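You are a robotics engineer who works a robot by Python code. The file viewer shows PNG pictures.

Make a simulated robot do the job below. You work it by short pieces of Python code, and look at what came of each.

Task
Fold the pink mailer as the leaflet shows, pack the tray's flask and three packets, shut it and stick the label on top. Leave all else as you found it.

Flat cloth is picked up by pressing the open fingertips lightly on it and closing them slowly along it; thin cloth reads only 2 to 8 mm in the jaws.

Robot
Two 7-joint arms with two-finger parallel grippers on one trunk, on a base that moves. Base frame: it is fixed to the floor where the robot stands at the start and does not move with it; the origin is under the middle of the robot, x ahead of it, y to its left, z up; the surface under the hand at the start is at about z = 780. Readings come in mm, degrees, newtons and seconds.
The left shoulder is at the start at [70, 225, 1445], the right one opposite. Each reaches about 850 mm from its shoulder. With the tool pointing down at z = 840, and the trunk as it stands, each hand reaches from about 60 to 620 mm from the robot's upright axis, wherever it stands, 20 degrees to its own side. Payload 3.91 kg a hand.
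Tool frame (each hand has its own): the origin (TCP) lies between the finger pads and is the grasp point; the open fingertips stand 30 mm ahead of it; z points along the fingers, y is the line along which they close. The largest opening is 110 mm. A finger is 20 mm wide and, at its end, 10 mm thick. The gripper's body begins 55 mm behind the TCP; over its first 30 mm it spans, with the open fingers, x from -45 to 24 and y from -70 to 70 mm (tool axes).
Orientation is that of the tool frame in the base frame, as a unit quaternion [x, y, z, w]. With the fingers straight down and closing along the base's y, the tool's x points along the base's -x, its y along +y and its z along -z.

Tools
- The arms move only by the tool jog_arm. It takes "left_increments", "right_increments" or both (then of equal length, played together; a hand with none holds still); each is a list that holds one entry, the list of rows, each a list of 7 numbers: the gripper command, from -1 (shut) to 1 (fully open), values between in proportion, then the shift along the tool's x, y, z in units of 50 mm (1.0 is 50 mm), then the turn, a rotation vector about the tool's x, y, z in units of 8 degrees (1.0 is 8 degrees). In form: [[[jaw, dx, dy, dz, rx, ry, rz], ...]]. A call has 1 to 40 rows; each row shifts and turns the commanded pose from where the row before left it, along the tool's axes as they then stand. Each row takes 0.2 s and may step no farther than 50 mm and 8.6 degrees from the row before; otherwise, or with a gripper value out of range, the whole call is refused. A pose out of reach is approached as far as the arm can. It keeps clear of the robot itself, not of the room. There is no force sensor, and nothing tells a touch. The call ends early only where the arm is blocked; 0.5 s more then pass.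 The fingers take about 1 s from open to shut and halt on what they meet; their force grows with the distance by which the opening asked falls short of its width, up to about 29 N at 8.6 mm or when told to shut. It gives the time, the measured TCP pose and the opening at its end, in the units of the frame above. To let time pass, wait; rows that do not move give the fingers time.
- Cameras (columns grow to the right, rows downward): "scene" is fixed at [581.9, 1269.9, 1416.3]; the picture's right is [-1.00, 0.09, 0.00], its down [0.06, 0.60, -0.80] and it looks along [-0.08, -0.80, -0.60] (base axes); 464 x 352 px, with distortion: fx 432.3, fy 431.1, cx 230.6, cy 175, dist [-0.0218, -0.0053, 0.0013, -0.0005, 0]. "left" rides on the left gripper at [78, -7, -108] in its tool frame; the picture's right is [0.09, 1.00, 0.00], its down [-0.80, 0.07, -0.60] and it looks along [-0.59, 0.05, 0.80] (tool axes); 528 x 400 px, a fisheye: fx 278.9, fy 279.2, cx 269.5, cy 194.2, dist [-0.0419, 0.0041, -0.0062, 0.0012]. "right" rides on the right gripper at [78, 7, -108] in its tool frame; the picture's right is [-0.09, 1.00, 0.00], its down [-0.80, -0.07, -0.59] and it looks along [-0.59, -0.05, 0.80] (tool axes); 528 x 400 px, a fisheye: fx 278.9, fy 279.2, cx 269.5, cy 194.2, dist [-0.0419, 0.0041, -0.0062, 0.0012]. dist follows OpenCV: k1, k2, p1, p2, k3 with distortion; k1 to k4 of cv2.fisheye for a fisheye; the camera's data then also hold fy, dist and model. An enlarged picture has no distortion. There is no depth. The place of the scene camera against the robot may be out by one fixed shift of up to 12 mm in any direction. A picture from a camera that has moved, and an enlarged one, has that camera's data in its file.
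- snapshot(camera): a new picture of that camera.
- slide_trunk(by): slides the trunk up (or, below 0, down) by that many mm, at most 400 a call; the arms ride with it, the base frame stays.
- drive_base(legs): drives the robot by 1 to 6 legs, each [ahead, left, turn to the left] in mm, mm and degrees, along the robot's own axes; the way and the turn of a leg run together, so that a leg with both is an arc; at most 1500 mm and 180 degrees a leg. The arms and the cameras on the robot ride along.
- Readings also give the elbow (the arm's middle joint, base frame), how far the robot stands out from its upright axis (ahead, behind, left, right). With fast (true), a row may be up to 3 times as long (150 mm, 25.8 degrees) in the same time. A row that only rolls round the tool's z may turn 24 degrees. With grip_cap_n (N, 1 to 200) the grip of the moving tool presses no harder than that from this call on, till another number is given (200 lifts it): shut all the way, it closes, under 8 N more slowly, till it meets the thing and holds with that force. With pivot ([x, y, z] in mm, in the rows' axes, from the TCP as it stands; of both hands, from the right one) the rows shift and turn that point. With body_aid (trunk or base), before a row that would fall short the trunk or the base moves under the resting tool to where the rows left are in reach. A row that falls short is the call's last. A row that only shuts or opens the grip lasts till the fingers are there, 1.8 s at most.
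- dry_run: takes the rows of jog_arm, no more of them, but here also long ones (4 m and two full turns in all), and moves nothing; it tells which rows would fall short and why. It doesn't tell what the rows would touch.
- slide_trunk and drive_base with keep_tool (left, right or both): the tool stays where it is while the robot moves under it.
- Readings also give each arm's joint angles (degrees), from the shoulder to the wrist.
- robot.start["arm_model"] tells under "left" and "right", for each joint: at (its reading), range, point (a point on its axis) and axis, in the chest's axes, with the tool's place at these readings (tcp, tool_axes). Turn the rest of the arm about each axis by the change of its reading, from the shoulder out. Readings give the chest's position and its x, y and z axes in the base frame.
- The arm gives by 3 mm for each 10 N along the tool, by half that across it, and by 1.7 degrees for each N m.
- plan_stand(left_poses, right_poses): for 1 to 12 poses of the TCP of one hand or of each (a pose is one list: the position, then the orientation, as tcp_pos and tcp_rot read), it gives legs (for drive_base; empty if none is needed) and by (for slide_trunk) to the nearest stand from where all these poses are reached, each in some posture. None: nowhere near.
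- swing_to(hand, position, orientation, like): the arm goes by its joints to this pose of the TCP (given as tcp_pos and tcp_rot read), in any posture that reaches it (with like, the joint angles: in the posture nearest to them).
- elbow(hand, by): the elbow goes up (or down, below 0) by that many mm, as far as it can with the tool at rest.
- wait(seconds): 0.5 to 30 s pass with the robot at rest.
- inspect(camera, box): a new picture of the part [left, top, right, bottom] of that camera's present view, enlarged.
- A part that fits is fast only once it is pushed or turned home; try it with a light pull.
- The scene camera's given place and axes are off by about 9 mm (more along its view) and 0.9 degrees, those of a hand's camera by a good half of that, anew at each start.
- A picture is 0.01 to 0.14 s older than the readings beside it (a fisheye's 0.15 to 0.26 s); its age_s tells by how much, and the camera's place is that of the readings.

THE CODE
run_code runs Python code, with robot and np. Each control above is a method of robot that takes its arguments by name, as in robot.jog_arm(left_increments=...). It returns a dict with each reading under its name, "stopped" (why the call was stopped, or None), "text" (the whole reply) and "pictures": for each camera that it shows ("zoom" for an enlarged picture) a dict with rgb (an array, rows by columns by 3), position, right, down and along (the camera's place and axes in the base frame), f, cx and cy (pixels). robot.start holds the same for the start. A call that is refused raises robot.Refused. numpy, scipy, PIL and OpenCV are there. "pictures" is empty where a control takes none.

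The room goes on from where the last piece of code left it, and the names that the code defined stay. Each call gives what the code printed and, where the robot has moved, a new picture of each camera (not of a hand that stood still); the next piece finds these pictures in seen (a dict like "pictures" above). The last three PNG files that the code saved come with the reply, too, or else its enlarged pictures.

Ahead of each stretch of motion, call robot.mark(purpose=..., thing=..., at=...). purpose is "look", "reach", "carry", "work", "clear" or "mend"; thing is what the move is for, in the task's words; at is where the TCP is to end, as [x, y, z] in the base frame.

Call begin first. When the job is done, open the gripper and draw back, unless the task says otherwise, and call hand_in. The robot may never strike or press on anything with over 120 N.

Request:
begin()

```text
The code runs in /workdir/runs/start0.
clock: 0.0
left_tcp_pos: [452.9, 362.4, 985.2]
left_tcp_rot: [0.001, 1.0, 0.0, -0.001]
left_grip_width: 110.0
left_joint angles: [4.1, 3.1, 15.8, 93.1, 13.8, -98.0, -29.7]
left_elbow: [113.1, 246.3, 1148.3]
right_tcp_pos: [434.2, -88.7, 923.8]
right_tcp_rot: [0.001, 1.0, 0.001, 0.0]
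right_grip_width: 110.2
right_joint angles: [1.2, -0.7, -21.9, 87.2, 7.6, -88.4, 14.3]
right_elbow: [95.7, -214.0, 1144.7]
trunk travel left (down, up): [-940.0, 0.0]
robot x, y, heading: [1.6, -3.6, -0.1]
stands out: [503.0, 265.0, 432.0, 283.0]
chest position: [4.7, 0.9, 1445.2]
chest axes: [[1.0, 0.0, -0.003], [0.0, 1.0, -0.0008], [0.003, 0.0008, 1.0]]
at 0 s; pictures: scene, right, left
```

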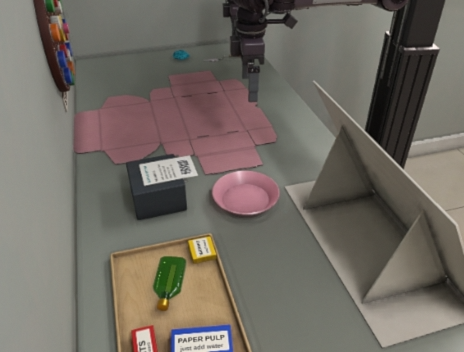

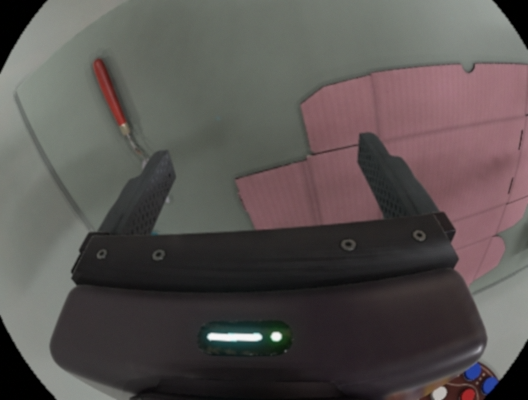

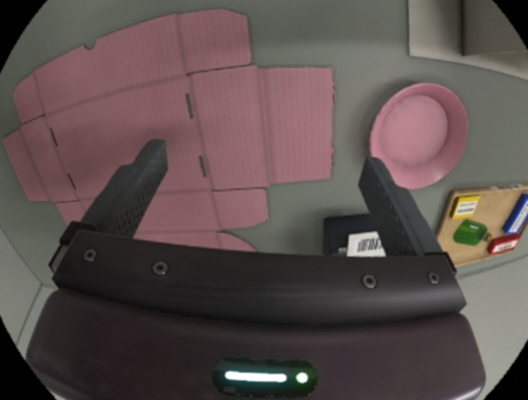

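```python
print(robot.start.keys())
for k,v in robot.start.items():
    if k not in('pictures','text'): print(k,v)
for c,p in robot.start['pictures'].items():
    print(c,{k:v for k,v in p.items() if k!='rgb'})
from PIL import Image
r=robot.inspect(camera='scene',box=[60,50,300,200])
Image.fromarray(r['pictures']['zoom']['rgb']).save('a.png'); print(r['text']); print({k:v for k,v in r['pictures']['zoom'].items() if k!='rgb'})
r=robot.inspect(camera='scene',box=[264,70,464,352])
Image.fromarray(r['pictures']['zoom']['rgb']).save('b.png')
r=robot.inspect(camera='scene',box=[90,140,300,352])
Image.fromarray(r['pictures']['zoom']['rgb']).save('c.png')
```

```text
dict_keys(['stopped', 'text', 'clock', 'left_tcp_pos', 'left_tcp_rot', 'left_grip_width', 'left_joint angles', 'left_elbow', 'right_tcp_pos', 'right_tcp_rot', 'right_grip_width', 'right_joint angles', 'right_elbow', 'trunk travel left (down, up)', 'robot x, y, heading', 'stands out', 'chest position', 'chest axes', 'pictures', 'arm_model'])
stopped None
clock 0.0
left_tcp_pos [452.9, 362.4, 985.2]
left_tcp_rot [0.001, 1.0, 0.0, -0.001]
left_grip_width 110.0
left_joint angles [4.1, 3.1, 15.8, 93.1, 13.8, -98.0, -29.7]
left_elbow [113.1, 246.3, 1148.3]
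right_tcp_pos [434.2, -88.7, 923.8]
right_tcp_rot [0.001, 1.0, 0.001, 0.0]
right_grip_width 110.2
right_joint angles [1.2, -0.7, -21.9, 87.2, 7.6, -88.4, 14.3]
right_elbow [95.7, -214.0, 1144.7]
trunk travel left (down, up) [-940.0, 0.0]
robot x, y, heading [1.6, -3.6, -0.1]
stands out [503.0, 265.0, 432.0, 283.0]
chest position [4.7, 0.9, 1445.2]
chest axes [[1.0, 0.0, -0.003], [0.0, 1.0, -0.0008], [0.003, 0.0008, 1.0]]
arm_model {'left': {'at': [4.1, 3.12, 15.79, 93.07, 13.84, -97.98, -29.68], 'range': [[-66.0, 170.0], [-23.0, 147.0], [-147.0, 147.0], [2.0, 144.0], [-84.0, 84.0], [-115.0, 115.0], [-172.0, 172.0]], 'point': [[65.7, 153.8, 0.5], [65.7, 223.8, 0.6], [72.4, 228.8, -89.0], [107.1, 245.8, -296.4], [381.3, 323.6, -276.3], [445.8, 360.4, -265.5], [446.1, 360.5, -320.5]], 'axis': [[0.0, -1.0, -0.0008], [0.9972, -0.0001, 0.0745], [-0.0744, -0.0552, 0.9957], [0.2752, -0.9608, -0.0327], [-0.1256, -0.0697, 0.9896], [0.4952, -0.8688, 0.0017], [-0.0051, -0.0009, 1.0]], 'slides': [False, False, False, False, False, False, False], 'tcp': [446.7, 360.6, -455.5], 'tool_axes': [[-1.0, -0.0001, -0.0051], [-0.0001, 1.0, 0.0009], [0.0051, 0.0009, -1.0]]}, 'right': {'at': [1.19, -0.67, -21.88, 87.16, 7.6, -88.39, 14.29], 'range': [[-66.0, 170.0], [-23.0, 147.0], [-147.0, 147.0], [2.0, 144.0], [-84.0, 84.0], [-115.0, 115.0], [-172.0, 172.0]], 'point': [[65.7, -156.2, 0.3], [65.7, -226.2, 0.2], [67.8, -225.1, -89.8], [91.3, -215.0, -299.2], [355.3, -108.9, -325.7], [427.9, -90.4, -327.4], [428.2, -90.3, -382.4]], 'axis': [[0.0, -1.0, -0.0008], [-0.9997, 0.0, -0.0237], [0.0237, 0.0125, -0.9996], [0.3728, -0.9279, -0.0027], [-0.0223, -0.006, -0.9997], [0.2468, -0.9691, 0.0003], [0.0049, 0.0009, -1.0]], 'slides': [False, False, False, False, False, False, False], 'tcp': [428.9, -90.2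, -517.4], 'tool_axes': [[-1.0, 0.0, -0.0049], [0.0, 1.0, 0.0009], [0.0049, 0.0009, -1.0]]}}
scene {'position': array([ 581.9, 1269.9, 1416.3]), 'right': array([-0.9955,  0.0945,  0.    ]), 'down': array([ 0.0568,  0.5982, -0.7994]), 'along': array([-0.0756, -0.7958, -0.6009]), 'f': 432.3, 'cx': 230.6, 'cy': 175.0, 'fy': 431.1, 'dist': array([-0.0218, -0.0053,  0.0013, -0.0005,  0.    ]), 'model': 'radial', 'age_s': 0.105}
right {'position': array([ 356.6,  -81.7, 1034.5]), 'right': array([ 8.92e-02,  9.96e-01, -1.00e-04]), 'down': array([ 0.8017, -0.0718,  0.5933]), 'along': array([ 0.591 , -0.0529, -0.8049]), 'f': 278.9, 'cx': 269.5, 'cy': 194.2, 'fy': 279.2, 'dist': array([-0.0419,  0.0041, -0.0062,  0.0012]), 'model': 'fisheye', 'age_s': 0.158}
left {'position': array([ 375.6,  354.8, 1095.4]), 'right': array([-0.0892,  0.996 ,  0.0016]), 'down': array([0.8016, 0.0708, 0.5937]), 'along': array([ 0.5912,  0.0543, -0.8047]), 'f': 278.9, 'cx': 269.5, 'cy': 194.2, 'fy': 279.2, 'dist': array([-0.0419,  0.0041, -0.0062,  0.0012]), 'model': 'fisheye', 'age_s': 0.166}
1.92 times; it has an f, cx and cy of its own
{'position': array([ 581.9, 1269.9, 1416.3]), 'right': array([-0.9955,  0.0945,  0.    ]), 'down': array([ 0.0568,  0.5982, -0.7994]), 'along': array([-0.0756, -0.7958, -0.6009]), 'f': 831.6, 'cx': 329.9, 'cy': 274.4, 'age_s': 0.105}
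at 0 s; pictures: a.png, b.png, c.png
```

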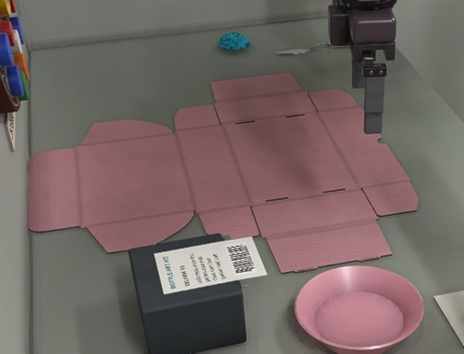

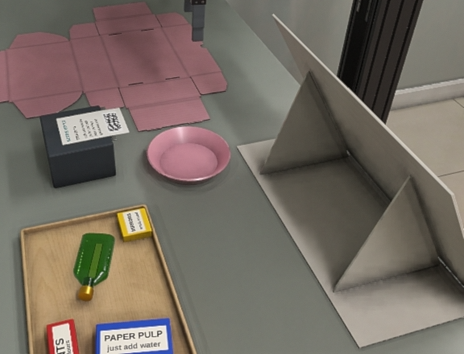

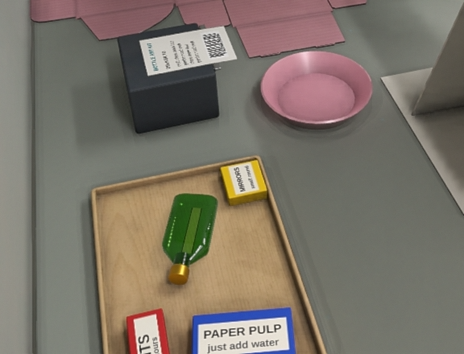

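```python
import cv2, json
from scipy.spatial.transform import Rotation as Rot
np.set_printoptions(precision=1,suppress=True)
def ray(p,u,v):
    fx=p['f']; fy=p.get('fy',fx)
    K=np.array([[fx,0,p['cx']],[0,fy,p['cy']],[0,0,1.]])
    pt=np.array([[[u,v]]],float)
    m=p.get('model')
    if m=='fisheye':
        x=(u-p['cx'])/fx;y=(v-p['cy'])/fy; td=np.hypot(x,y); th=td; k=p['dist']
        for i in range(30):
            th=th-(th*(1+k[0]*th**2+k[1]*th**4+k[2]*th**6+k[3]*th**8)-td)/(1+3*k[0]*th**2+5*k[1]*th**4+7*k[2]*th**6+9*k[3]*th**8)
        d=np.array([np.sin(th)*x/max(td,1e-9),np.sin(th)*y/max(td,1e-9),np.cos(th)])
    elif m=='radial':
        q=cv2.undistortPoints(pt,K,np.array(p['dist']))[0,0]; d=np.array([q[0],q[1],1])
    else:
        d=np.array([(u-p['cx'])/fx,(v-p['cy'])/fy,1])
    w=d[0]*np.array(p['right'])+d[1]*np.array(p['down'])+d[2]*np.array(p['along'])
    return w/np.linalg.norm(w)
def onz(p,u,v,z=780):
    d=ray(p,u,v); o=np.array(p['position']); return o+d*(z-o[2])/d[2]
def proj(p,P):
    P=np.atleast_2d(np.array(P,float))-np.array(p['position'])
    c=np.stack([P@np.array(p['right']),P@np.array(p['down']),P@np.array(p['along'])],1)
    fx=p['f']; fy=p.get('fy',fx); m=p.get('model')
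    if m=='fisheye':
        r=np.hypot(c[:,0],c[:,1]); th=np.arctan2(r,c[:,2]); k=p['dist']
        td=th*(1+k[0]*th**2+k[1]*th**4+k[2]*th**6+k[3]*th**8)
        x=c[:,0]/np.maximum(r,1e-9)*td; y=c[:,1]/np.maximum(r,1e-9)*td
    else:
        x=c[:,0]/c[:,2]; y=c[:,1]/c[:,2]
        if m=='radial':
            k=p['dist']; r2=x*x+y*y; s=1+k[0]*r2+k[1]*r2**2+k[4]*r2**3
            x,y=x*s+2*k[2]*x*y+k[3]*(r2+2*x*x), y*s+k[2]*(r2+2*y*y)+2*k[3]*x*y
    return np.stack([x*fx+p['cx'],y*fy+p['cy']],1)
def tri(obs):
    A=np.zeros((3,3));b=np.zeros(3)
    for p,u,v in obs:
        d=ray(p,u,v);M=np.eye(3)-np.outer(d,d);A+=M;b+=M@np.array(p['position'])
    X=np.linalg.solve(A,b)
    return X,[np.linalg.norm((np.eye(3)-np.outer(ray(p,u,v),ray(p,u,v)))@(X-np.array(p['position']))) for p,u,v in obs]
def save(p,name,s=1,rot=0):
    im=Image.fromarray(p['rgb'] if isinstance(p,dict) else p)
    if s!=1: im=im.resize((int(im.width*s),int(im.height*s)),Image.LANCZOS)
    if rot: im=im.rotate(rot,expand=True)
    im.save(name)
def zoom(cam,box,name=None,s=1):
    p=robot.inspect(camera=cam,box=list(box))['pictures']['zoom']
    if name: save(p,name,s)
    return p
def ortho(p,x0,x1,y0,y1,z=780,res=1.0,name=None,grid=50):
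    # picture: up=+x, right=-y
    xs=np.arange(x1,x0,-res); ys=np.arange(y1,y0,-res)
    X,Y=np.meshgrid(xs,ys,indexing='ij')
    uv=proj(p,np.stack([X.ravel(),Y.ravel(),np.full(X.size,z)],1)).astype(np.float32)
    im=cv2.remap(p['rgb'],uv[:,0].reshape(X.shape),uv[:,1].reshape(X.shape),cv2.INTER_CUBIC)
    im=np.ascontiguousarray(im)
    if grid:
        for x in range(int(np.ceil(x0/grid))*grid,int(x1),grid):
            r=int((x1-x)/res); im[r,::4]=(255,255,0); cv2.putText(im,str(x),(2,r-2),0,0.4,(255,255,0),1)
        for y in range(int(np.ceil(y0/grid))*grid,int(y1),grid):
            c=int((y1-y)/res); im[::4,c]=(255,255,0); cv2.putText(im,str(y),(c+2,12),0,0.4,(255,255,0),1)
    if name: Image.fromarray(im).save(name)
    return im
S0=robot.start['pictures']
ortho(S0['scene'],150,950,-500,950,res=1.25,name='a.png',grid=100)
ortho(S0['left'],150,950,-500,950,res=1.25,name='b.png',grid=100)
ortho(S0['right'],150,950,-500,950,res=1.25,name='c.png',grid=100)
```

```text
Traceback (most recent call last):
  File "code2", line 67, in <module>
    ortho(S0['scene'],150,950,-500,950,res=1.25,name='a.png',grid=100)
    ~~~~~^^^^^^^^^^^^^^^^^^^^^^^^^^^^^^^^^^^^^^^^^^^^^^^^^^^^^^^^^^^^^
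  File "code2", line 63, in ortho
    c=int((y1-y)/res); im[::4,c]=(255,255,0); cv2.putText(im,str(y),(c+2,12),0,0.4,(255,255,0),1)
                       ~~^^^^^^^
IndexError: index 1160 is out of bounds for axis 1 with size 1160
at 0 s; pictures: none, as the robot has not moved
```

```python
def ortho(p,x0,x1,y0,y1,z=780,res=1.0,name=None,grid=50):
    xs=np.arange(x1,x0,-res); ys=np.arange(y1,y0,-res)
    X,Y=np.meshgrid(xs,ys,indexing='ij')
    uv=proj(p,np.stack([X.ravel(),Y.ravel(),np.full(X.size,z)],1)).astype(np.float32)
    im=cv2.remap(p['rgb'],uv[:,0].reshape(X.shape),uv[:,1].reshape(X.shape),cv2.INTER_CUBIC)
    im=np.ascontiguousarray(im)
    if grid:
        for x in range(int(np.ceil(x0/grid))*grid,int(x1),grid):
            r=int(round((x1-x)/res))
            if r<im.shape[0]: im[r,::4]=(255,255,0); cv2.putText(im,str(x),(2,r-2),0,0.4,(255,255,0),1)
        for y in range(int(np.ceil(y0/grid))*grid,int(y1),grid):
            c=int(round((y1-y)/res))
            if c<im.shape[1]: im[::4,c]=(255,255,0); cv2.putText(im,str(y),(c+2,12),0,0.4,(255,255,0),1)
    if name: Image.fromarray(im).save(name)
    return im
ortho(S0['scene'],150,950,-500,950,res=1.25,name='a.png',grid=100)
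ortho(S0['left'],150,950,-500,950,res=1.25,name='b.png',grid=100)
ortho(S0['right'],150,950,-500,950,res=1.25,name='c.png',grid=100)
```

```text
at 0 s; pictures: a.png, b.png, c.png
```

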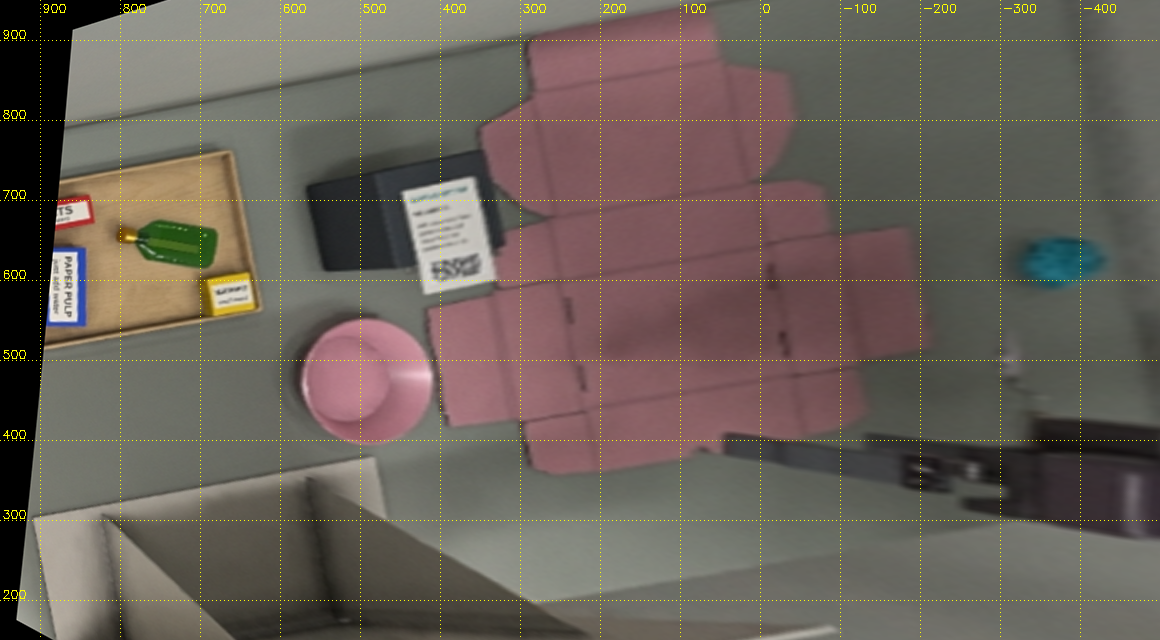

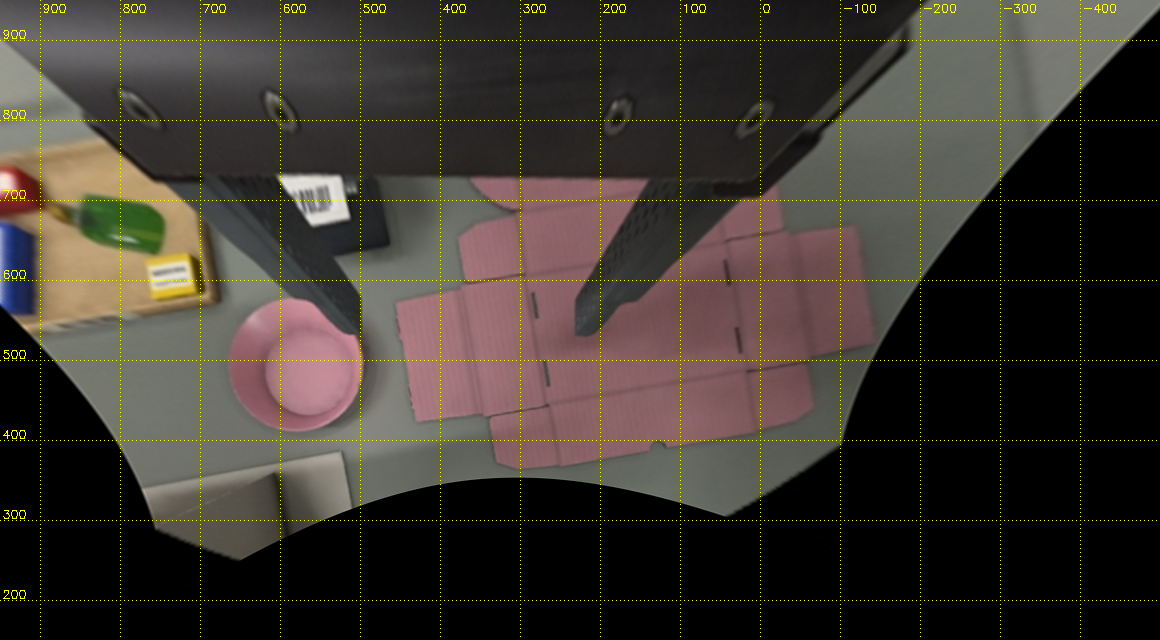

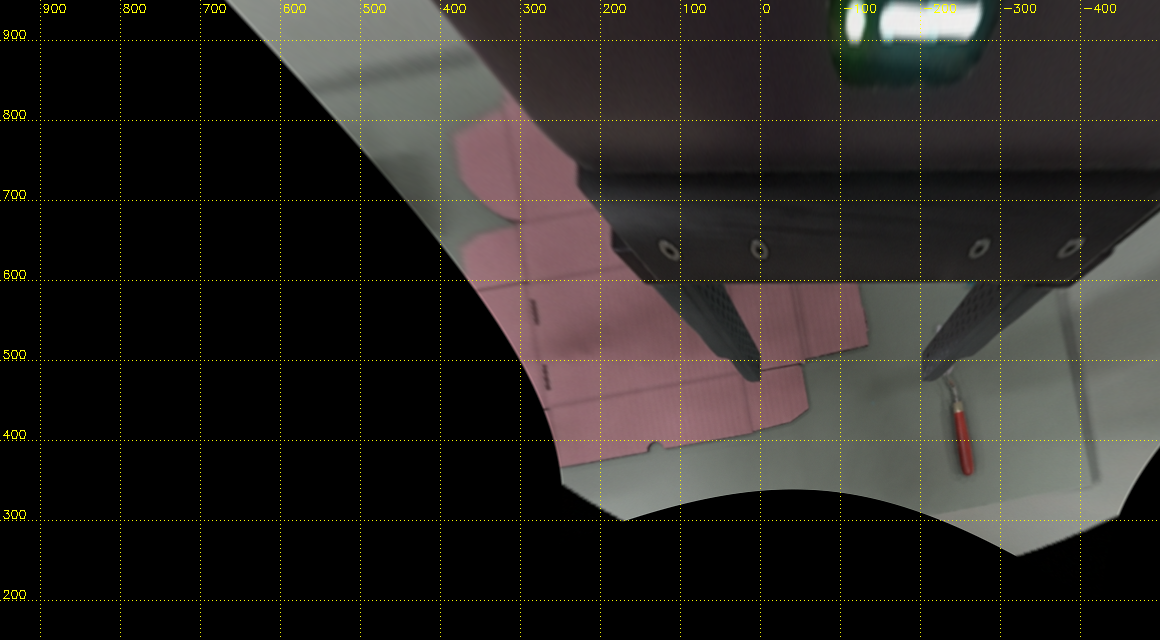

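```python
ZL1=zoom('left',[0,0,300,227],'a.png',2)
ZL2=zoom('left',[170,0,400,240],'b.png',2)
ZR1=zoom('right',[228,30,528,257],'c.png',2)
print({k:v for k,v in ZL1.items() if k!='rgb'},ZL1['rgb'].shape)
```

```text
{'position': array([ 375.6,  354.8, 1095.4]), 'right': array([-0.1,  1. ,  0. ]), 'down': array([0.8, 0.1, 0.6]), 'along': array([ 0.6,  0.1, -0.8]), 'f': 225.6, 'cx': 483.6, 'cy': 483.6, 'age_s': 0.166} (528, 528, 3)
at 0 s; pictures: a.png, b.png, c.png
```

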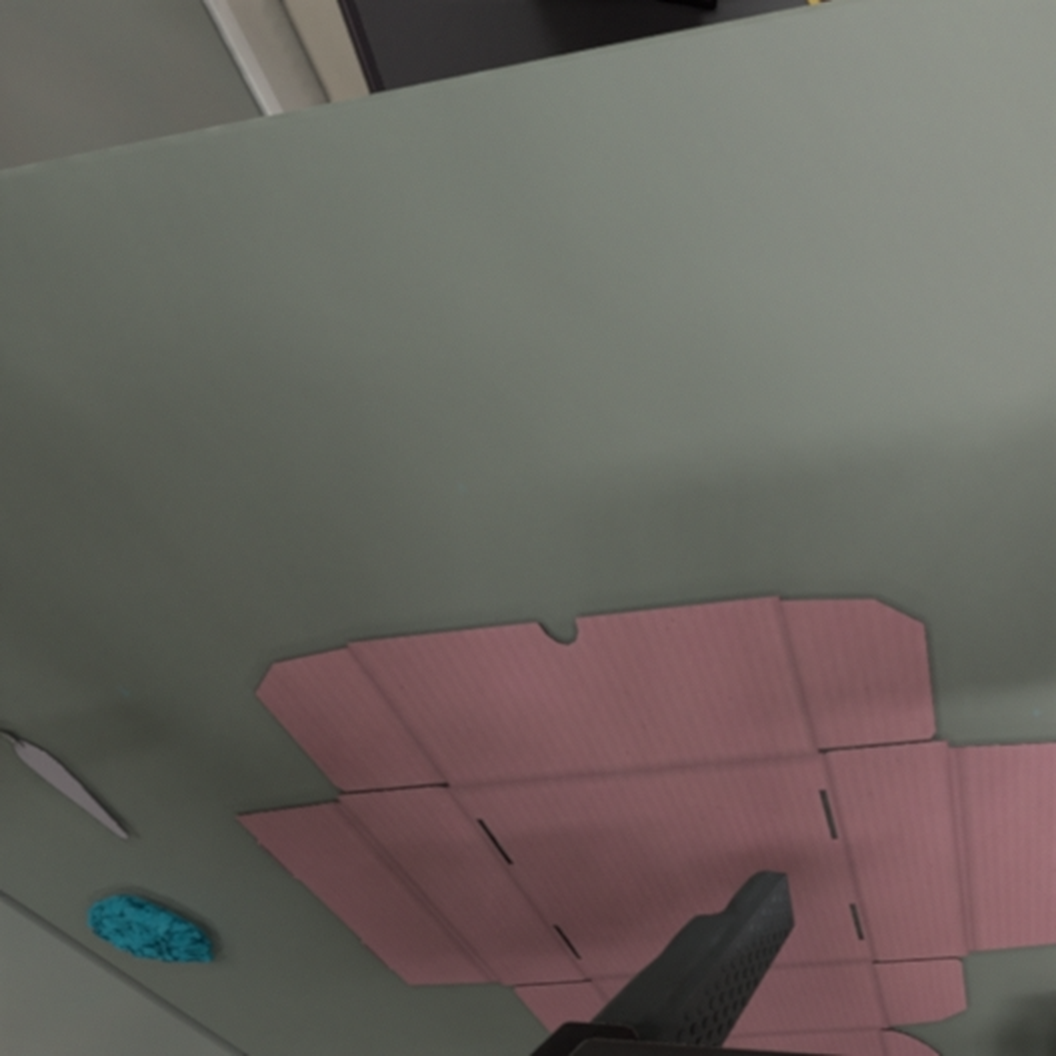

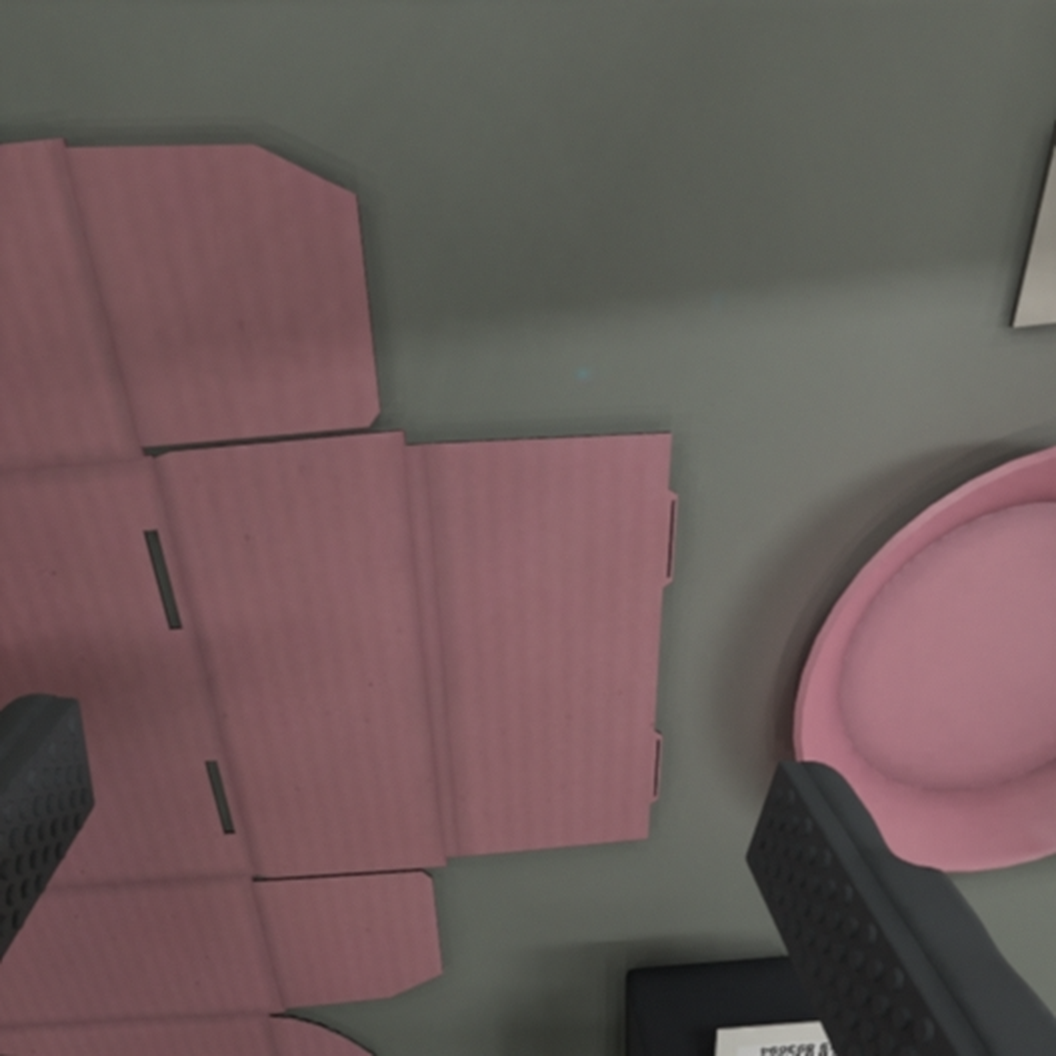

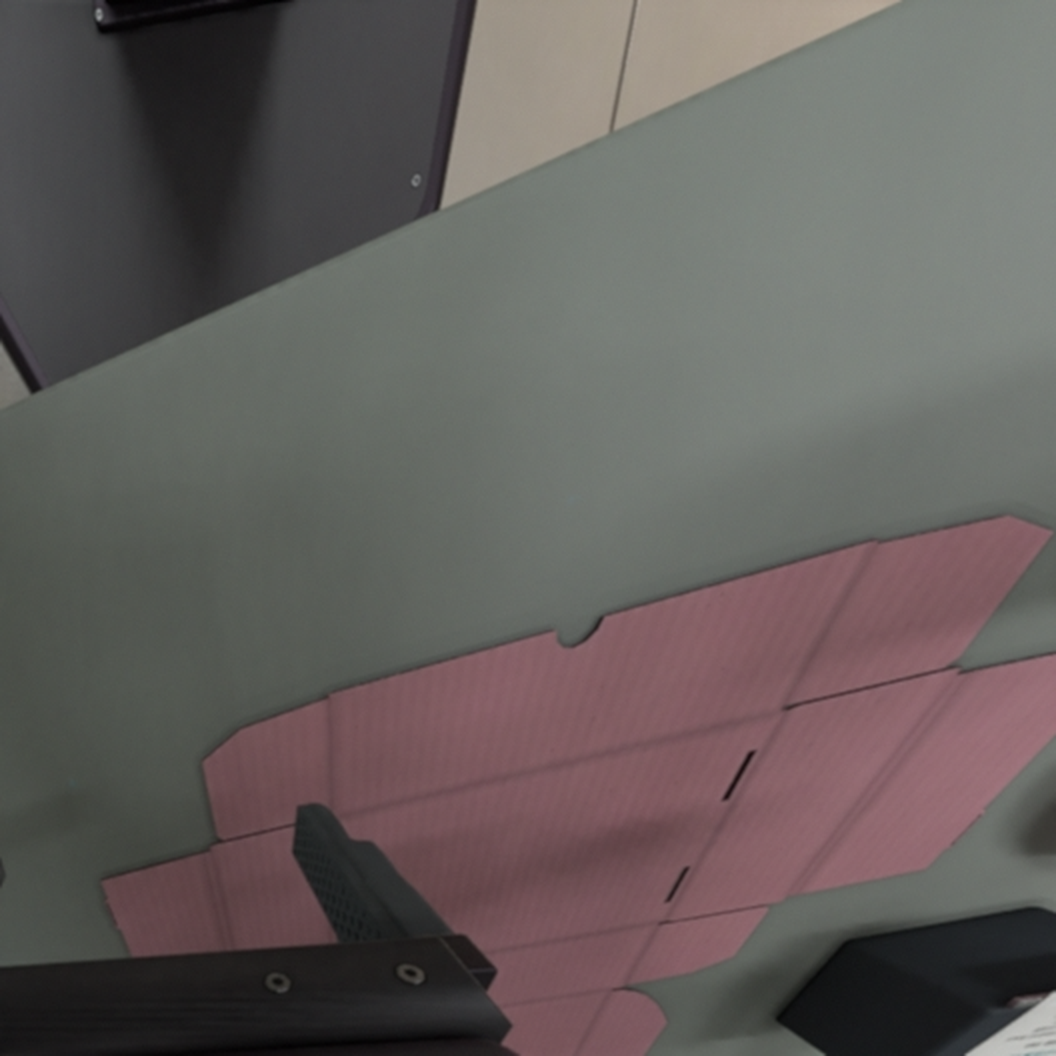

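```python
def h(u,v,s=2): return ((u+.5)/s-.5,(v+.5)/s-.5)
F={'notch-':((540,623),(555,629)),'notch+':((577,617),(604,615)),'fw+':((779,597),(877,540)),'fw-':((348,644),(330,695)),
'e+1':((876,600),(1007,516)),'e+2':((924,623),(1052,530)),'e-1':((271,664),(240,730)),'e-2':((256,693),(204,762)),'iw-f':((237,815),(103,881)),
's+f0':((823,790),(752,751)),'s+f1':((835,838),(726,799)),'s+b0':((853,905),(687,867)),'s+b1':((861,939),(668,901))}
for k,(a,b) in F.items():
    X,e=tri([(ZL1,*h(*a)),(ZR1,*h(*b))]); print(k,X,np.array(e),onz(ZL1,*h(*a),783),onz(ZR1,*h(*b),783))
ZS1=zoom('scene',[140,60,290,180],'a.png',2.5)
ZS2=zoom('scene',[65,70,195,175],'b.png',2.5)
print(ZS1['rgb'].shape)
```

```text
notch- [390.5 119.3 781. ] [1. 1.] [391.3 120.7 783. ] [389.2 117.7 783. ]
notch+ [386.2 140.8 781. ] [0.7 0.7] [386.8 142.1 783. ] [385.3 139.  783. ]
fw+ [367.6 252.  779.2] [0.7 0.7] [368.3 253.2 783. ] [366.8 247.1 783. ]
fw- [410.2   9.8 783.6] [0.5 0.5] [410.7   9.  783. ] [409.9  10.1 783. ]
e+1 [364.  304.2 778.1] [0.8 0.8] [365.  304.9 783. ] [363.1 296.9 783. ]
e+2 [371.4 330.5 777.8] [1. 1.] [372.5 330.9 783. ] [370.1 322.2 783. ]
e-1 [423.7 -38.5 785.3] [0.5 0.5] [424.6 -41.6 783. ] [423.8 -38.1 783. ]
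e-2 [439.9 -59.1 785.1] [0.4 0.4] [440.8 -62.2 783. ] [440.2 -58.9 783. ]
iw-f [ 518. -132.  785.] [0.5 0.5] [ 519.5 -135.6  783. ] [ 518.7 -132.3  783. ]
s+f0 [465.9 266.1 779.9] [2. 2.] [467.  266.7 783. ] [462.4 261.2 783. ]
s+f1 [497.2 271.8 780.6] [3. 3.] [499.5 271.9 783. ] [492.6 267.1 783. ]
s+b0 [549.8 281.5 780.5] [3.6 3.6] [552.5 281.3 783. ] [543.5 275.7 783. ]
s+b1 [580.1 286.4 781.3] [3.9 3.9] [583.6 286.  783. ] [573.5 281.1 783. ]
(354, 464, 3)
at 0 s; pictures: a.png, b.png
```

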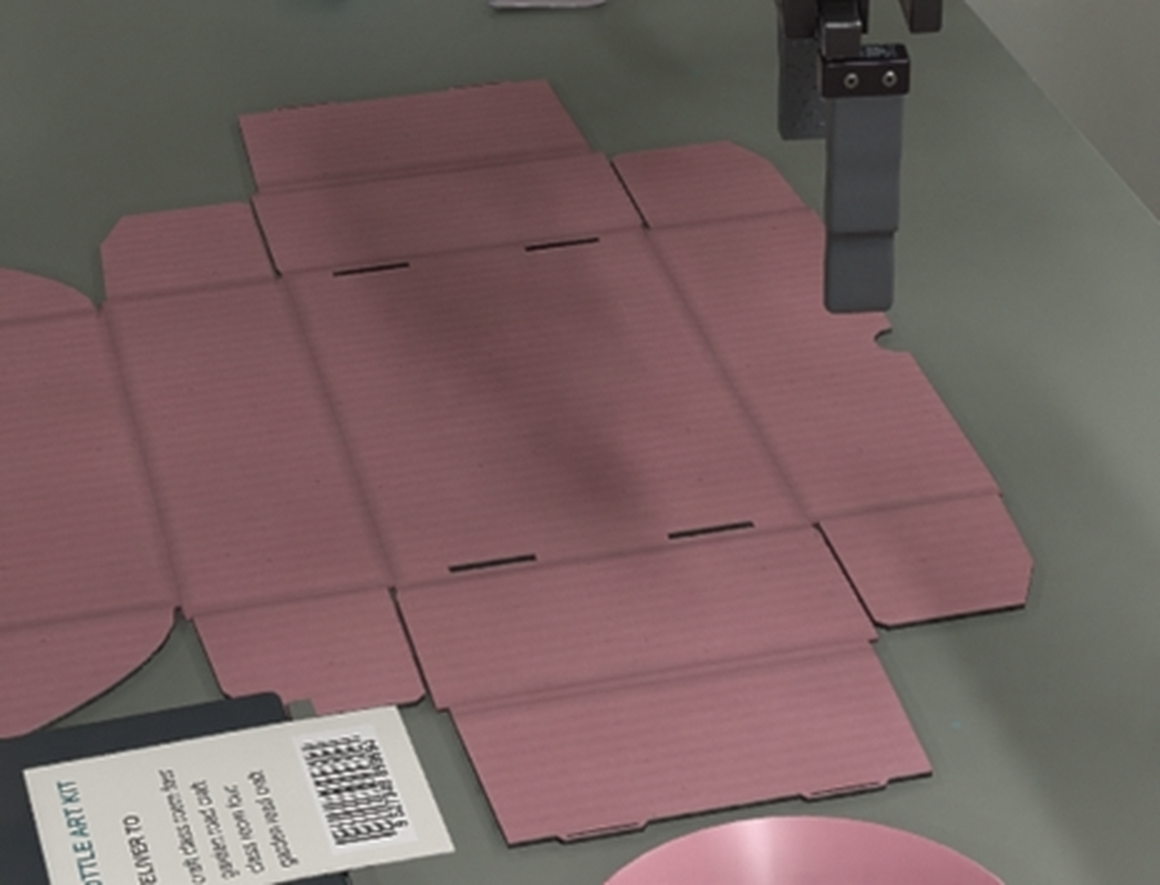

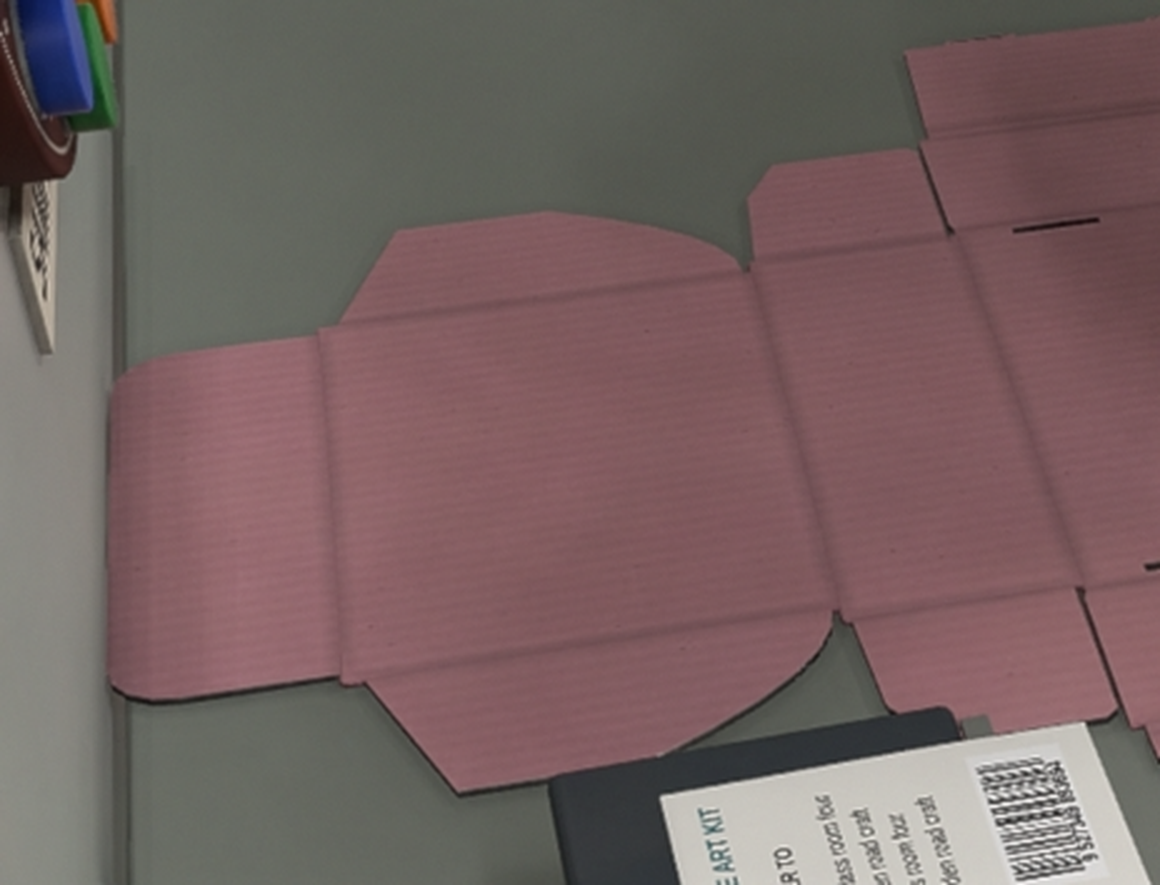

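```python
from scipy.optimize import least_squares
def corr(p,e):
    # e: shift (cam axes) and rotvec (deg, cam axes)
    R=np.stack([p['right'],p['down'],p['along']],1)
    q=dict(p); q['position']=np.array(p['position'])+R@e[:3]
    R2=R@Rot.from_rotvec(np.radians(e[3:])).as_matrix()
    q['right'],q['down'],q['along']=R2[:,0],R2[:,1],R2[:,2]
    return q
OBS=[]
def add(cam,p,s,d):
    for k,(u,v) in d.items(): OBS.append((cam,p,k,h(u,v,s)))
add('left',ZL1,2,{k:a for k,(a,b) in F.items()}); add('right',ZR1,2,{k:b for k,(a,b) in F.items()})
add('left',ZL1,2,{'s-f0':(480,820),'s-f1':(511,863),'s-b0':(556,926),'s-b1':(578,957),'iw-b':(411,984)})
add('left',ZL2,2,{'iw+f':(671,433),'iw+b':(647,838),'s+f0':(151,531),'s+f1':(175,628),'s+b0':(211,761),'s+b1':(229,832),'fw+':(63,139),'e+1':(253,145),'e+2':(356,194)})
add('scene',ZS1,2.5,{'notch+':(908,352),'fw+':(1000,493),'fw-':(812,208),'e+1':(1032,560),'e+2':(1024,604),'e-1':(768,158),'e-2':(728,141),'iw-f':(549,80),
's+f0':(753,524),'s+f1':(669,536),'s+b0':(535,557),'s+b1':(450,569),'s-f0':(598,240),'s-f1':(526,249),'s-b0':(409,265),'s-b1':(333,274),'iw+f':(932,773),'iw+b':(510,843),'iw-b':(238,116)})
KN=[('scene',ZS1,np.array([452.9,427.4,955.2]),h(859,312,2.5))]
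def BA():
    names=sorted(set(o[2] for o in OBS)); cams=['scene','left','right']
    x0=np.zeros(19+2*len(names)); x0[18]=783
    for i,n in enumerate(names):
        o=[o for o in OBS if o[2]==n][0]; x0[19+2*i:21+2*i]=onz(o[1],*o[3],783)[:2]
    def res(x):
        r=[]
        E={c:x[6*i:6*i+6] for i,c in enumerate(cams)}
        cache={}
        for c,p,n,uv in OBS:
            if id(p) not in cache: cache[id(p)]=corr(p,E[c])
            i=names.index(n); r+=list((proj(cache[id(p)],[*x[19+2*i:21+2*i],x[18]])[0]-uv)/0.7)
        for c,p,X,uv in KN: r+=list((proj(corr(p,E[c]),X)[0]-uv)/2.5)
        r+=list(E['scene']/np.array([9,9,12,.7,.7,.7]))
        for c in cams[1:]: r+=list(E[c]/np.array([3,3,4,.4,.4,.4]))
        r.append((x[18]-783)/5)
        return np.array(r)
    s=least_squares(res,x0,loss='soft_l1')
    return {c:s.x[6*i:6*i+6] for i,c in enumerate(cams)},{n:np.array([*s.x[19+2*i:21+2*i],s.x[18]]) for i,n in enumerate(names)},s
CE,PT,s=BA()
np.set_printoptions(precision=2,suppress=True)
print(CE,np.sqrt(np.mean(s.fun**2)),s.fun[-21:])
for k,v in PT.items(): print(k,v)
def C(p,cam): return corr(p,CE[cam])
sc=C(S0['scene'],'scene')
ortho(sc,50,1000,-450,1000,res=1.25,name='a.png',grid=100,z=PT['fw+'][2])
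```

```text
{'scene': array([  0.24,  -1.88, -10.34,  -1.26,  -0.09,   0.13]), 'left': array([ 0.66, -2.92,  7.24,  0.25, -0.14, -0.34]), 'right': array([ 0.43,  1.35, -0.18,  0.04, -0.07,  0.36])} 0.5137902382437849 [-0.06  0.65  0.03 -0.21 -0.86 -1.8  -0.12  0.19  0.22 -0.97  1.81  0.63
 -0.34 -0.85  0.14  0.45 -0.05  0.09 -0.16  0.9  -0.45]
e+1 [366.   303.47 780.73]
e+2 [373.66 330.34 780.73]
e-1 [425.82 -37.74 780.73]
e-2 [442.06 -58.34 780.73]
fw+ [369.54 253.79 780.73]
fw- [412.08  12.06 780.73]
iw+b [567.25 453.25 780.73]
iw+f [422.82 428.08 780.73]
iw-b [ 665.76 -106.69  780.73]
iw-f [ 520.48 -131.91  780.73]
notch+ [388.24 143.54 780.73]
notch- [392.46 122.37 780.73]
s+b0 [549.43 281.85 780.73]
s+b1 [580.72 287.12 780.73]
s+f0 [466.66 267.29 780.73]
s+f1 [498.3  272.68 780.73]
s-b0 [590.52  47.06 780.73]
s-b1 [622.42  51.28 780.73]
s-f0 [508.17  32.29 780.73]
s-f1 [539.45  37.45 780.73]
at 0 s; pictures: a.png
```

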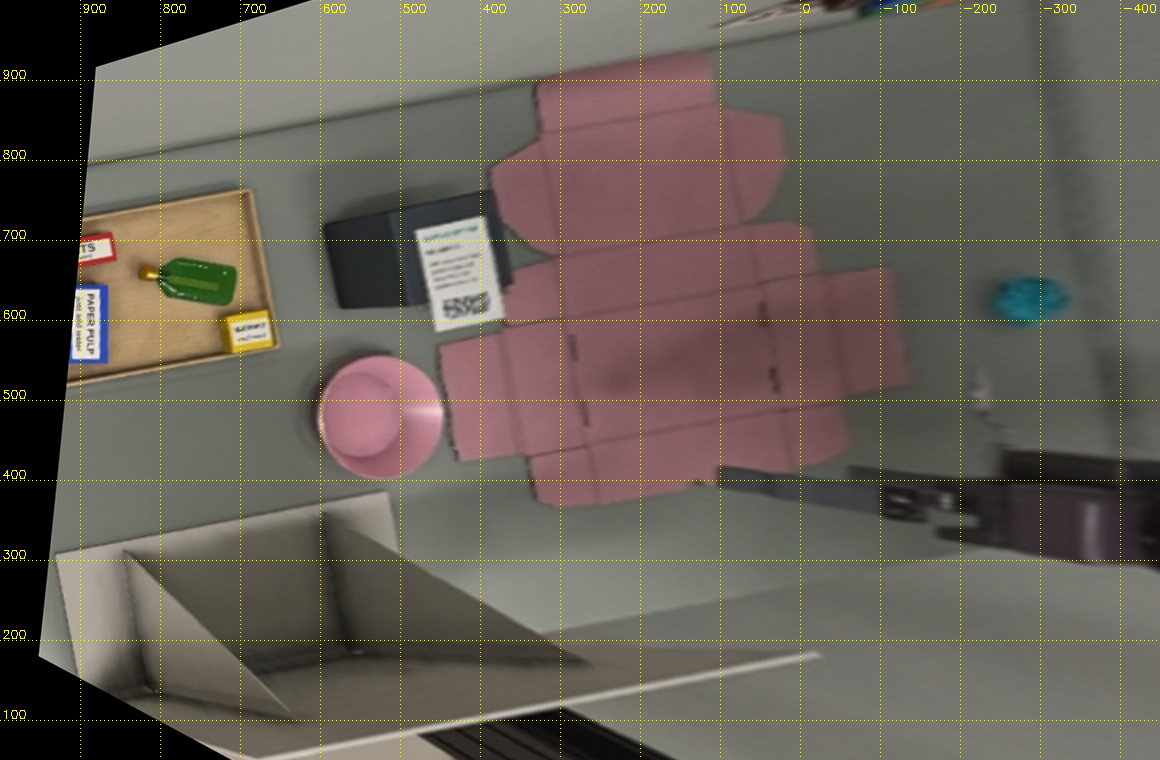

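```python
from scipy.spatial.transform import Slerp
np.set_printoptions(precision=1,suppress=True)
ST=dict(robot.start)
CMD={hd:[np.array(ST[hd+'_tcp_pos'],float),Rot.from_quat(ST[hd+'_tcp_rot']),1.0] for hd in('left','right')}
def jw(w): return float(np.clip(w/55-1,-1,1))
def RzY(z,y):
    z=np.array(z,float);z/=np.linalg.norm(z);y=np.array(y,float);y-=z*(y@z);y/=np.linalg.norm(y)
    return Rot.from_matrix(np.stack([np.cross(y,z),y,z],1))
DOWN=RzY([0,0,-1],[0,1,0])
def rz(a): return Rot.from_euler('z',a,degrees=True)
def ry(a): return Rot.from_euler('y',a,degrees=True)
def rx(a): return Rot.from_euler('x',a,degrees=True)
def interp(start,wps,step=40,ang=7.5):
    # wps: (pos,R,jaw[,n]) -> list of poses
    p,R,j=start; out=[]
    for w in wps:
        q=np.array(w[0],float) if w[0] is not None else p; Q=w[1] if w[1] is not None else R; k=w[2] if w[2] is not None else j
        rv=(R.inv()*Q).as_rotvec()
        n=max(1,int(np.ceil(np.linalg.norm(q-p)/step-1e-6)),int(np.ceil(np.degrees(np.linalg.norm(rv))/ang-1e-6)))
        if len(w)>3: n=max(int(np.ceil(np.linalg.norm(q-p)/49)),int(np.ceil(np.degrees(np.linalg.norm(rv))/8.4)),w[3])
        for i in range(1,n+1): out.append((p+(q-p)*i/n,R*Rot.from_rotvec(rv*i/n),k))
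        p,R,j=q,Q,k
    return out
def torows(start,poses):
    p,R,j=start; rows=[]
    for q,Q,k in poses:
        rows.append([float(k),*map(float,R.inv().apply(q-p)/50),*map(float,np.degrees((R.inv()*Q).as_rotvec())/8)]); p,R=q,Q
    return rows
def status(r):
    global ST
    ST=r
    for hd in('left','right'):
        e=np.array(r[hd+'_tcp_pos'])-CMD[hd][0]; a=np.degrees((Rot.from_quat(r[hd+'_tcp_rot'])*CMD[hd][1].inv()).as_rotvec())
        print(hd,np.array(r[hd+'_tcp_pos']),'err',e,a,'w',r[hd+'_grip_width'],'J',np.round(r[hd+'_joint angles']).astype(int))
    print('t',r['clock'],'stopped',r['stopped'],'base',r['robot x, y, heading'],'chest',r['chest position'])
def sync(hd):
    CMD[hd][0]=np.array(ST[hd+'_tcp_pos'],float); CMD[hd][1]=Rot.from_quat(ST[hd+'_tcp_rot'])
def play(L=None,R=None,dry=False,quiet=False,**kw):
    P={k:list(v) for k,v in(('left',L),('right',R)) if v}
    n=max(len(v) for v in P.values())
    for k in P: P[k]+= [P[k][-1]]*(n-len(P[k]))
    if dry:
        args={k+'_increments':[torows(CMD[k],P[k][::max(1,int(np.ceil(n/39)))][:39]+[P[k][-1]] if n>40 else P[k])] for k in P}
        r=robot.dry_run(**args); print(r['text']); return r
    for i in range(0,n,40):
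        args={k+'_increments':[torows(CMD[k],P[k][i:i+40])] for k in P}
        r=robot.jog_arm(**args,**kw)
        for k in P: CMD[k]=list(P[k][i:i+40][-1])
        if r['stopped']: print(r['text']); break
    if not quiet or r['stopped']: status(r)
    else: globals()['ST']=r
    return r
def go(L=None,R=None,step=40,ang=7.5,**kw):
    return play(interp(CMD['left'],L,step,ang) if L else None,interp(CMD['right'],R,step,ang) if R else None,**kw)
def campose(hd,p,R):
    sg=1 if hd=='left' else -1
    d=dict(S0[hd]); R0=Rot.from_quat(robot.start[hd+'_tcp_rot']); p0=np.array(robot.start[hd+'_tcp_pos'])
    d['position']=p+R.apply(R0.inv().apply(S0[hd]['position']-p0))
    for k in('right','down','along'): d[k]=R.apply(R0.inv().apply(S0[hd][k]))
    return d
board=np.array([[347,508,1046],[270,922,1046],[120,895,785],[195,483,785]])
for tcp,az,tilt in [((150,520,1080),45,30),((140,480,1060),40,25),((140,560,1100),40,35)]:
    Rq=rz(az)*ry(-tilt)*DOWN
    print(proj(campose('left',np.array(tcp),Rq),board))
    go(L=[((260,385,1020),rz(az*.3)*ry(-tilt*.3)*DOWN,1),(tcp,Rq,1)],dry=True)
```

```text
[[120.9 200.9]
 [359.6 260.8]
 [408.  116.8]
 [233.5 -28.1]]
left hand would fall short: row 7, 8, 9, 10, 11 (row 7: the arm would meet the robot's body; short by 20.0 mm and 4.0 degrees; another posture of the arm reaches the last pose; with body_aid the robot looks for a place from which the rows are in reach)
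[[158.5 247.9]
 [382.4 288. ]
 [423.  145.5]
 [249.4  18.7]]
left hand would fall short: row 7, 8, 9, 10 (row 7: the arm would meet the robot's body; short by 22.0 mm and 4.0 degrees; another posture of the arm reaches the last pose; with body_aid the robot looks for a place from which the rows are in reach)
[[105.2 169.1]
 [364.5 230. ]
 [411.8  78.7]
 [207.6 -56.3]]
left hand would fall short: row 7, 8, 9, 10, 11 (row 7: the arm would meet the robot's body; short by 40.0 mm and 6.0 degrees; another posture of the arm reaches the last pose; with body_aid the robot looks for a place from which the rows are in reach)
at 0 s; pictures: scene
```

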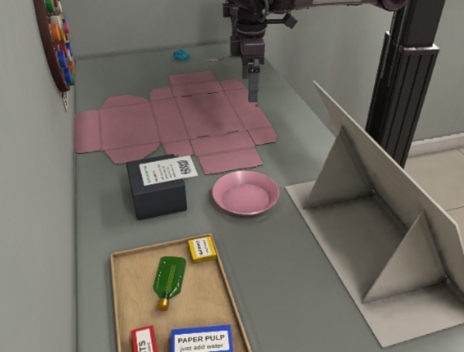

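```python
import io,contextlib
def dry(L=None,R=None,**kw):
    f=io.StringIO()
    with contextlib.redirect_stdout(f): r=go(L=L,R=R,dry=True,**kw)
    return r
cen=np.array([232,700,913]); nb=np.array([-.853,-.15,.5])
for tcp,az,tilt in [((170,450,1000),50,35),((150,450,960),50,45),((170,450,1000),65,40),((160,480,980),60,45),((190,430,1000),70,45),((130,520,1000),55,45),((190,440,1040),65,35),((120,560,980),50,50)]:
    Rq=rz(az)*ry(-tilt)*DOWN
    cp=campose('left',np.array(tcp),Rq)
    r=dry(L=[((280,370,1000),rz(az*.4)*ry(-tilt*.4)*DOWN,1),(tcp,Rq,1)])
    print(tcp,az,tilt,proj(cp,board).round().ravel(),'h',(cp['position']-cen)@nb,r['text'][:150])
```

```text
(170, 450, 1000) 50 35 [162. 274. 361. 285. 418. 153. 279.  10.] h 236.37756291292442 left hand would fall short: row 5, 6, 7, 8, 9, 10 (row 5: the arm would meet the robot's body; short by 34.0 mm and 5.0 degrees; another posture of th
(150, 450, 960) 50 45 [156. 281. 351. 269. 417. 141. 264.  11.] h 226.08398339911184 left hand would fall short: row 4, 5, 6, 7, 8, 9, 10, 11 (row 4: the arm would meet the robot's body; short by 22.0 mm and 4.0 degrees; another postur
(170, 450, 1000) 65 40 [121. 256. 303. 267. 370. 145. 271.  -7.] h 210.2133690954166 left hand would fall short: row 4, 5, 6, 7, 8, 9, 10, 11, 12 (row 4: the arm would meet the robot's body; short by 11.0 mm and 2.0 degrees; another po
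(160, 480, 980) 60 45 [109. 264. 314. 259. 385. 130. 250. -28.] h 208.06284417227033 left hand would fall short: row 4, 5, 6, 7, 8, 9, 10, 11 (row 4: the arm would meet the robot's body; short by 34.0 mm and 6.0 degrees; another postur
(190, 430, 1000) 70 45 [136. 247. 295. 248. 364. 132. 294. -12.] h 182.89604919477165 left hand would fall short: row 4, 5, 6, 7, 8, 9, 10, 11, 12 (row 4: the arm would meet the robot's body; short by 29.0 mm and 6.0 degrees; another po
(130, 520, 1000) 55 45 [ 80. 239. 313. 250. 384. 112. 203. -47.] h 245.43924734933367 left hand would fall short: row 4, 5, 6, 7, 8, 9, 10, 11 (row 4: the arm would meet the robot's body; short by 22.0 mm and 4.0 degrees; another postur
(190, 440, 1040) 65 35 [143. 230. 313. 268. 375. 148. 290.  -6.] h 218.5199228412412 left hand would fall short: row 5, 6, 7, 8, 9, 10, 11 (row 5: the arm would meet the robot's body; short by 34.0 mm and 6.0 degrees; another posture o
(120, 560, 980) 50 50 [ 63. 246. 318. 244. 395.  96. 156. -60.] h 240.34630523799325 left hand would fall short: row 3, 4, 5, 6, 7, 8, 9, 10, 11, 12 (row 3: the arm would meet the robot's body; short by 11.0 mm and 2.0 degrees; another
at 0 s; pictures: scene
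```

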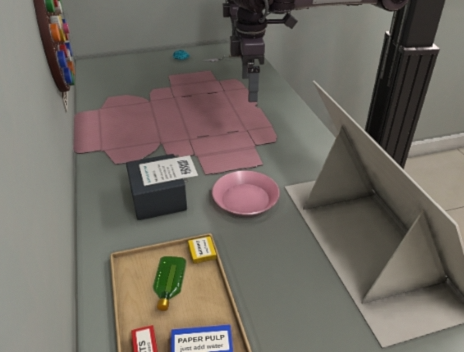

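```python
AM=robot.start['arm_model']
def FK(hd,q,chest=None,yaw=None):
    m=AM[hd]; R=np.eye(3); t=np.zeros(3); pts=[]
    for i in range(7):
        a=np.array(m['axis'][i]); p=np.array(m['point'][i])
        pts.append(R@p+t)
        Ri=Rot.from_rotvec(a/np.linalg.norm(a)*np.radians(q[i]-m['at'][i])).as_matrix()
        t=t+R@(p-Ri@p); R=R@Ri
    tcp=R@np.array(m['tcp'])+t; Rt=R@np.array(m['tool_axes']).T
    c=np.array(ST['chest position'] if chest is None else chest)
    A=np.array(ST['chest axes']).T if yaw is None else rz(yaw).as_matrix()
    return A@tcp+c+np.array([0,0,-3.]),Rot.from_matrix(A@Rt),np.array(pts)@A.T+c
def IK(hd,p,R,q0=None,chest=None,yaw=None,w=0.02):
    m=AM[hd]; lo,hi=np.array(m['range']).T
    q0=np.array(ST[hd+'_joint angles'] if q0 is None else q0,float)
    def f(q):
        P,Q,_=FK(hd,q,chest,yaw); return np.r_[P-p,np.degrees((Q*R.inv()).as_rotvec())*4,(q-q0)*w]
    s=least_squares(f,np.clip(q0,lo+2.1,hi-2.1),bounds=(lo+2,hi-2))
    return s.x,np.linalg.norm(s.fun[:3]),np.linalg.norm(s.fun[3:6])/4
print(FK('left',ST['left_joint angles'])[0],FK('right',ST['right_joint angles'])[0])
for tcp,az,tilt in [((150,520,1080),45,30),((140,560,1100),40,35),((160,600,1100),30,35),((170,650,1120),15,35)]:
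    Rq=rz(az)*ry(-tilt)*DOWN
    for q0 in ([4,3,16,93,14,-98,-30],[-20,30,30,100,0,-80,-30],[-20,50,0,100,0,-80,-30]):
        q,e,a=IK('left',np.array(tcp),Rq,q0); print(tcp,q,round(e,1),round(a,1),FK('left',q)[2][3])
    cp=campose('left',np.array(tcp),Rq)
    print(proj(cp,board).round().ravel(),(cp['position']-cen)@nb)
    r=dry(L=[((350,385,1080),rz(az*.3)*ry(-tilt*.3)*DOWN,1),((250,480,1120),rz(az*.6)*ry(-tilt*.6)*DOWN,1),(tcp,Rq,1)]);print(r['text'][:200])
```

```text
[450.1 361.  985.2] [432.2 -89.3 924. ]
(150, 520, 1080) [  23.8  -21.    92.4  131.8   48.9  -90.2 -100.3] 0.0 0.0 [ 185.4  135.8 1182.2]
(150, 520, 1080) [  23.8  -21.    92.4  131.8   48.9  -90.2 -100.3] 0.0 0.0 [ 185.5  135.8 1182.2]
(150, 520, 1080) [-60.2   3.2  64.2 131.2 -57.  -35.4  75.2] 0.0 0.0 [-184.4  259.4 1289.7]
[121. 201. 360. 261. 408. 117. 233. -28.] 291.4936781415614
left hand would fall short: row 3, 4, 10, 11 (row 3: the arm would meet the robot's body; short by 36.0 mm and 4.0 degrees; another posture of the arm reaches the last pose; with body_aid the robot lo
(140, 560, 1100) [ 33.7 -10.4 105.4 128.4  27.5 -96.8 -97.8] 0.0 0.0 [ 231.7  189.4 1194.1]
(140, 560, 1100) [ 37.7  -9.8 109.7 128.8  16.6 -96.3 -92.2] 0.0 0.0 [ 247.7  192.  1204.8]
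(140, 560, 1100) [-60.9   4.2  70.7 126.5 -56.5 -24.9  67.8] 0.0 0.0 [-186.6  265.2 1294.7]
[105. 169. 364. 230. 412.  79. 208. -56.] 307.3967569214203
left hand would fall short: row 3, 4, 10 (row 3: the arm would meet the robot's body; short by 7.0 mm and 1.0 degrees; another posture of the arm reaches the last pose; with body_aid the robot looks f
(160, 600, 1100) [  31.9   -2.   103.4  119.    18.8 -101.3  -96.1] 0.0 0.0 [ 225.3  233.7 1187.9]
(160, 600, 1100) [  35.1   -1.5  107.   119.3    8.7 -100.9  -90.5] 0.0 0.0 [ 238.5  236.  1196.4]
(160, 600, 1100) [-53.8  13.2  74.9 115.  -65.4 -20.1  59.5] 0.0 0.0 [-158.7  311.8 1271.3]
[101. 166. 399. 221. 435.  50. 188. -67.] 293.48344917414965
every row is in reach
(170, 650, 1120) [  29.5   11.7  101.3  106.1   11.1 -110.4  -98.7] 0.0 0.0 [ 209.6  304.6 1191.2]
(170, 650, 1120) [  32.2   12.1  104.1  106.2    2.6 -110.2  -93.8] 0.0 0.0 [ 220.5  306.7 1198.1]
(170, 650, 1120) [-48.1  26.2  81.4  97.8 -78.7 -12.4  45.4] 0.0 0.0 [-121.5  375.  1269.4]
[106. 156. 436. 192. 443.  -1. 158. -61.] 295.3736049059507
every row is in reach
at 0 s; pictures: scene
```

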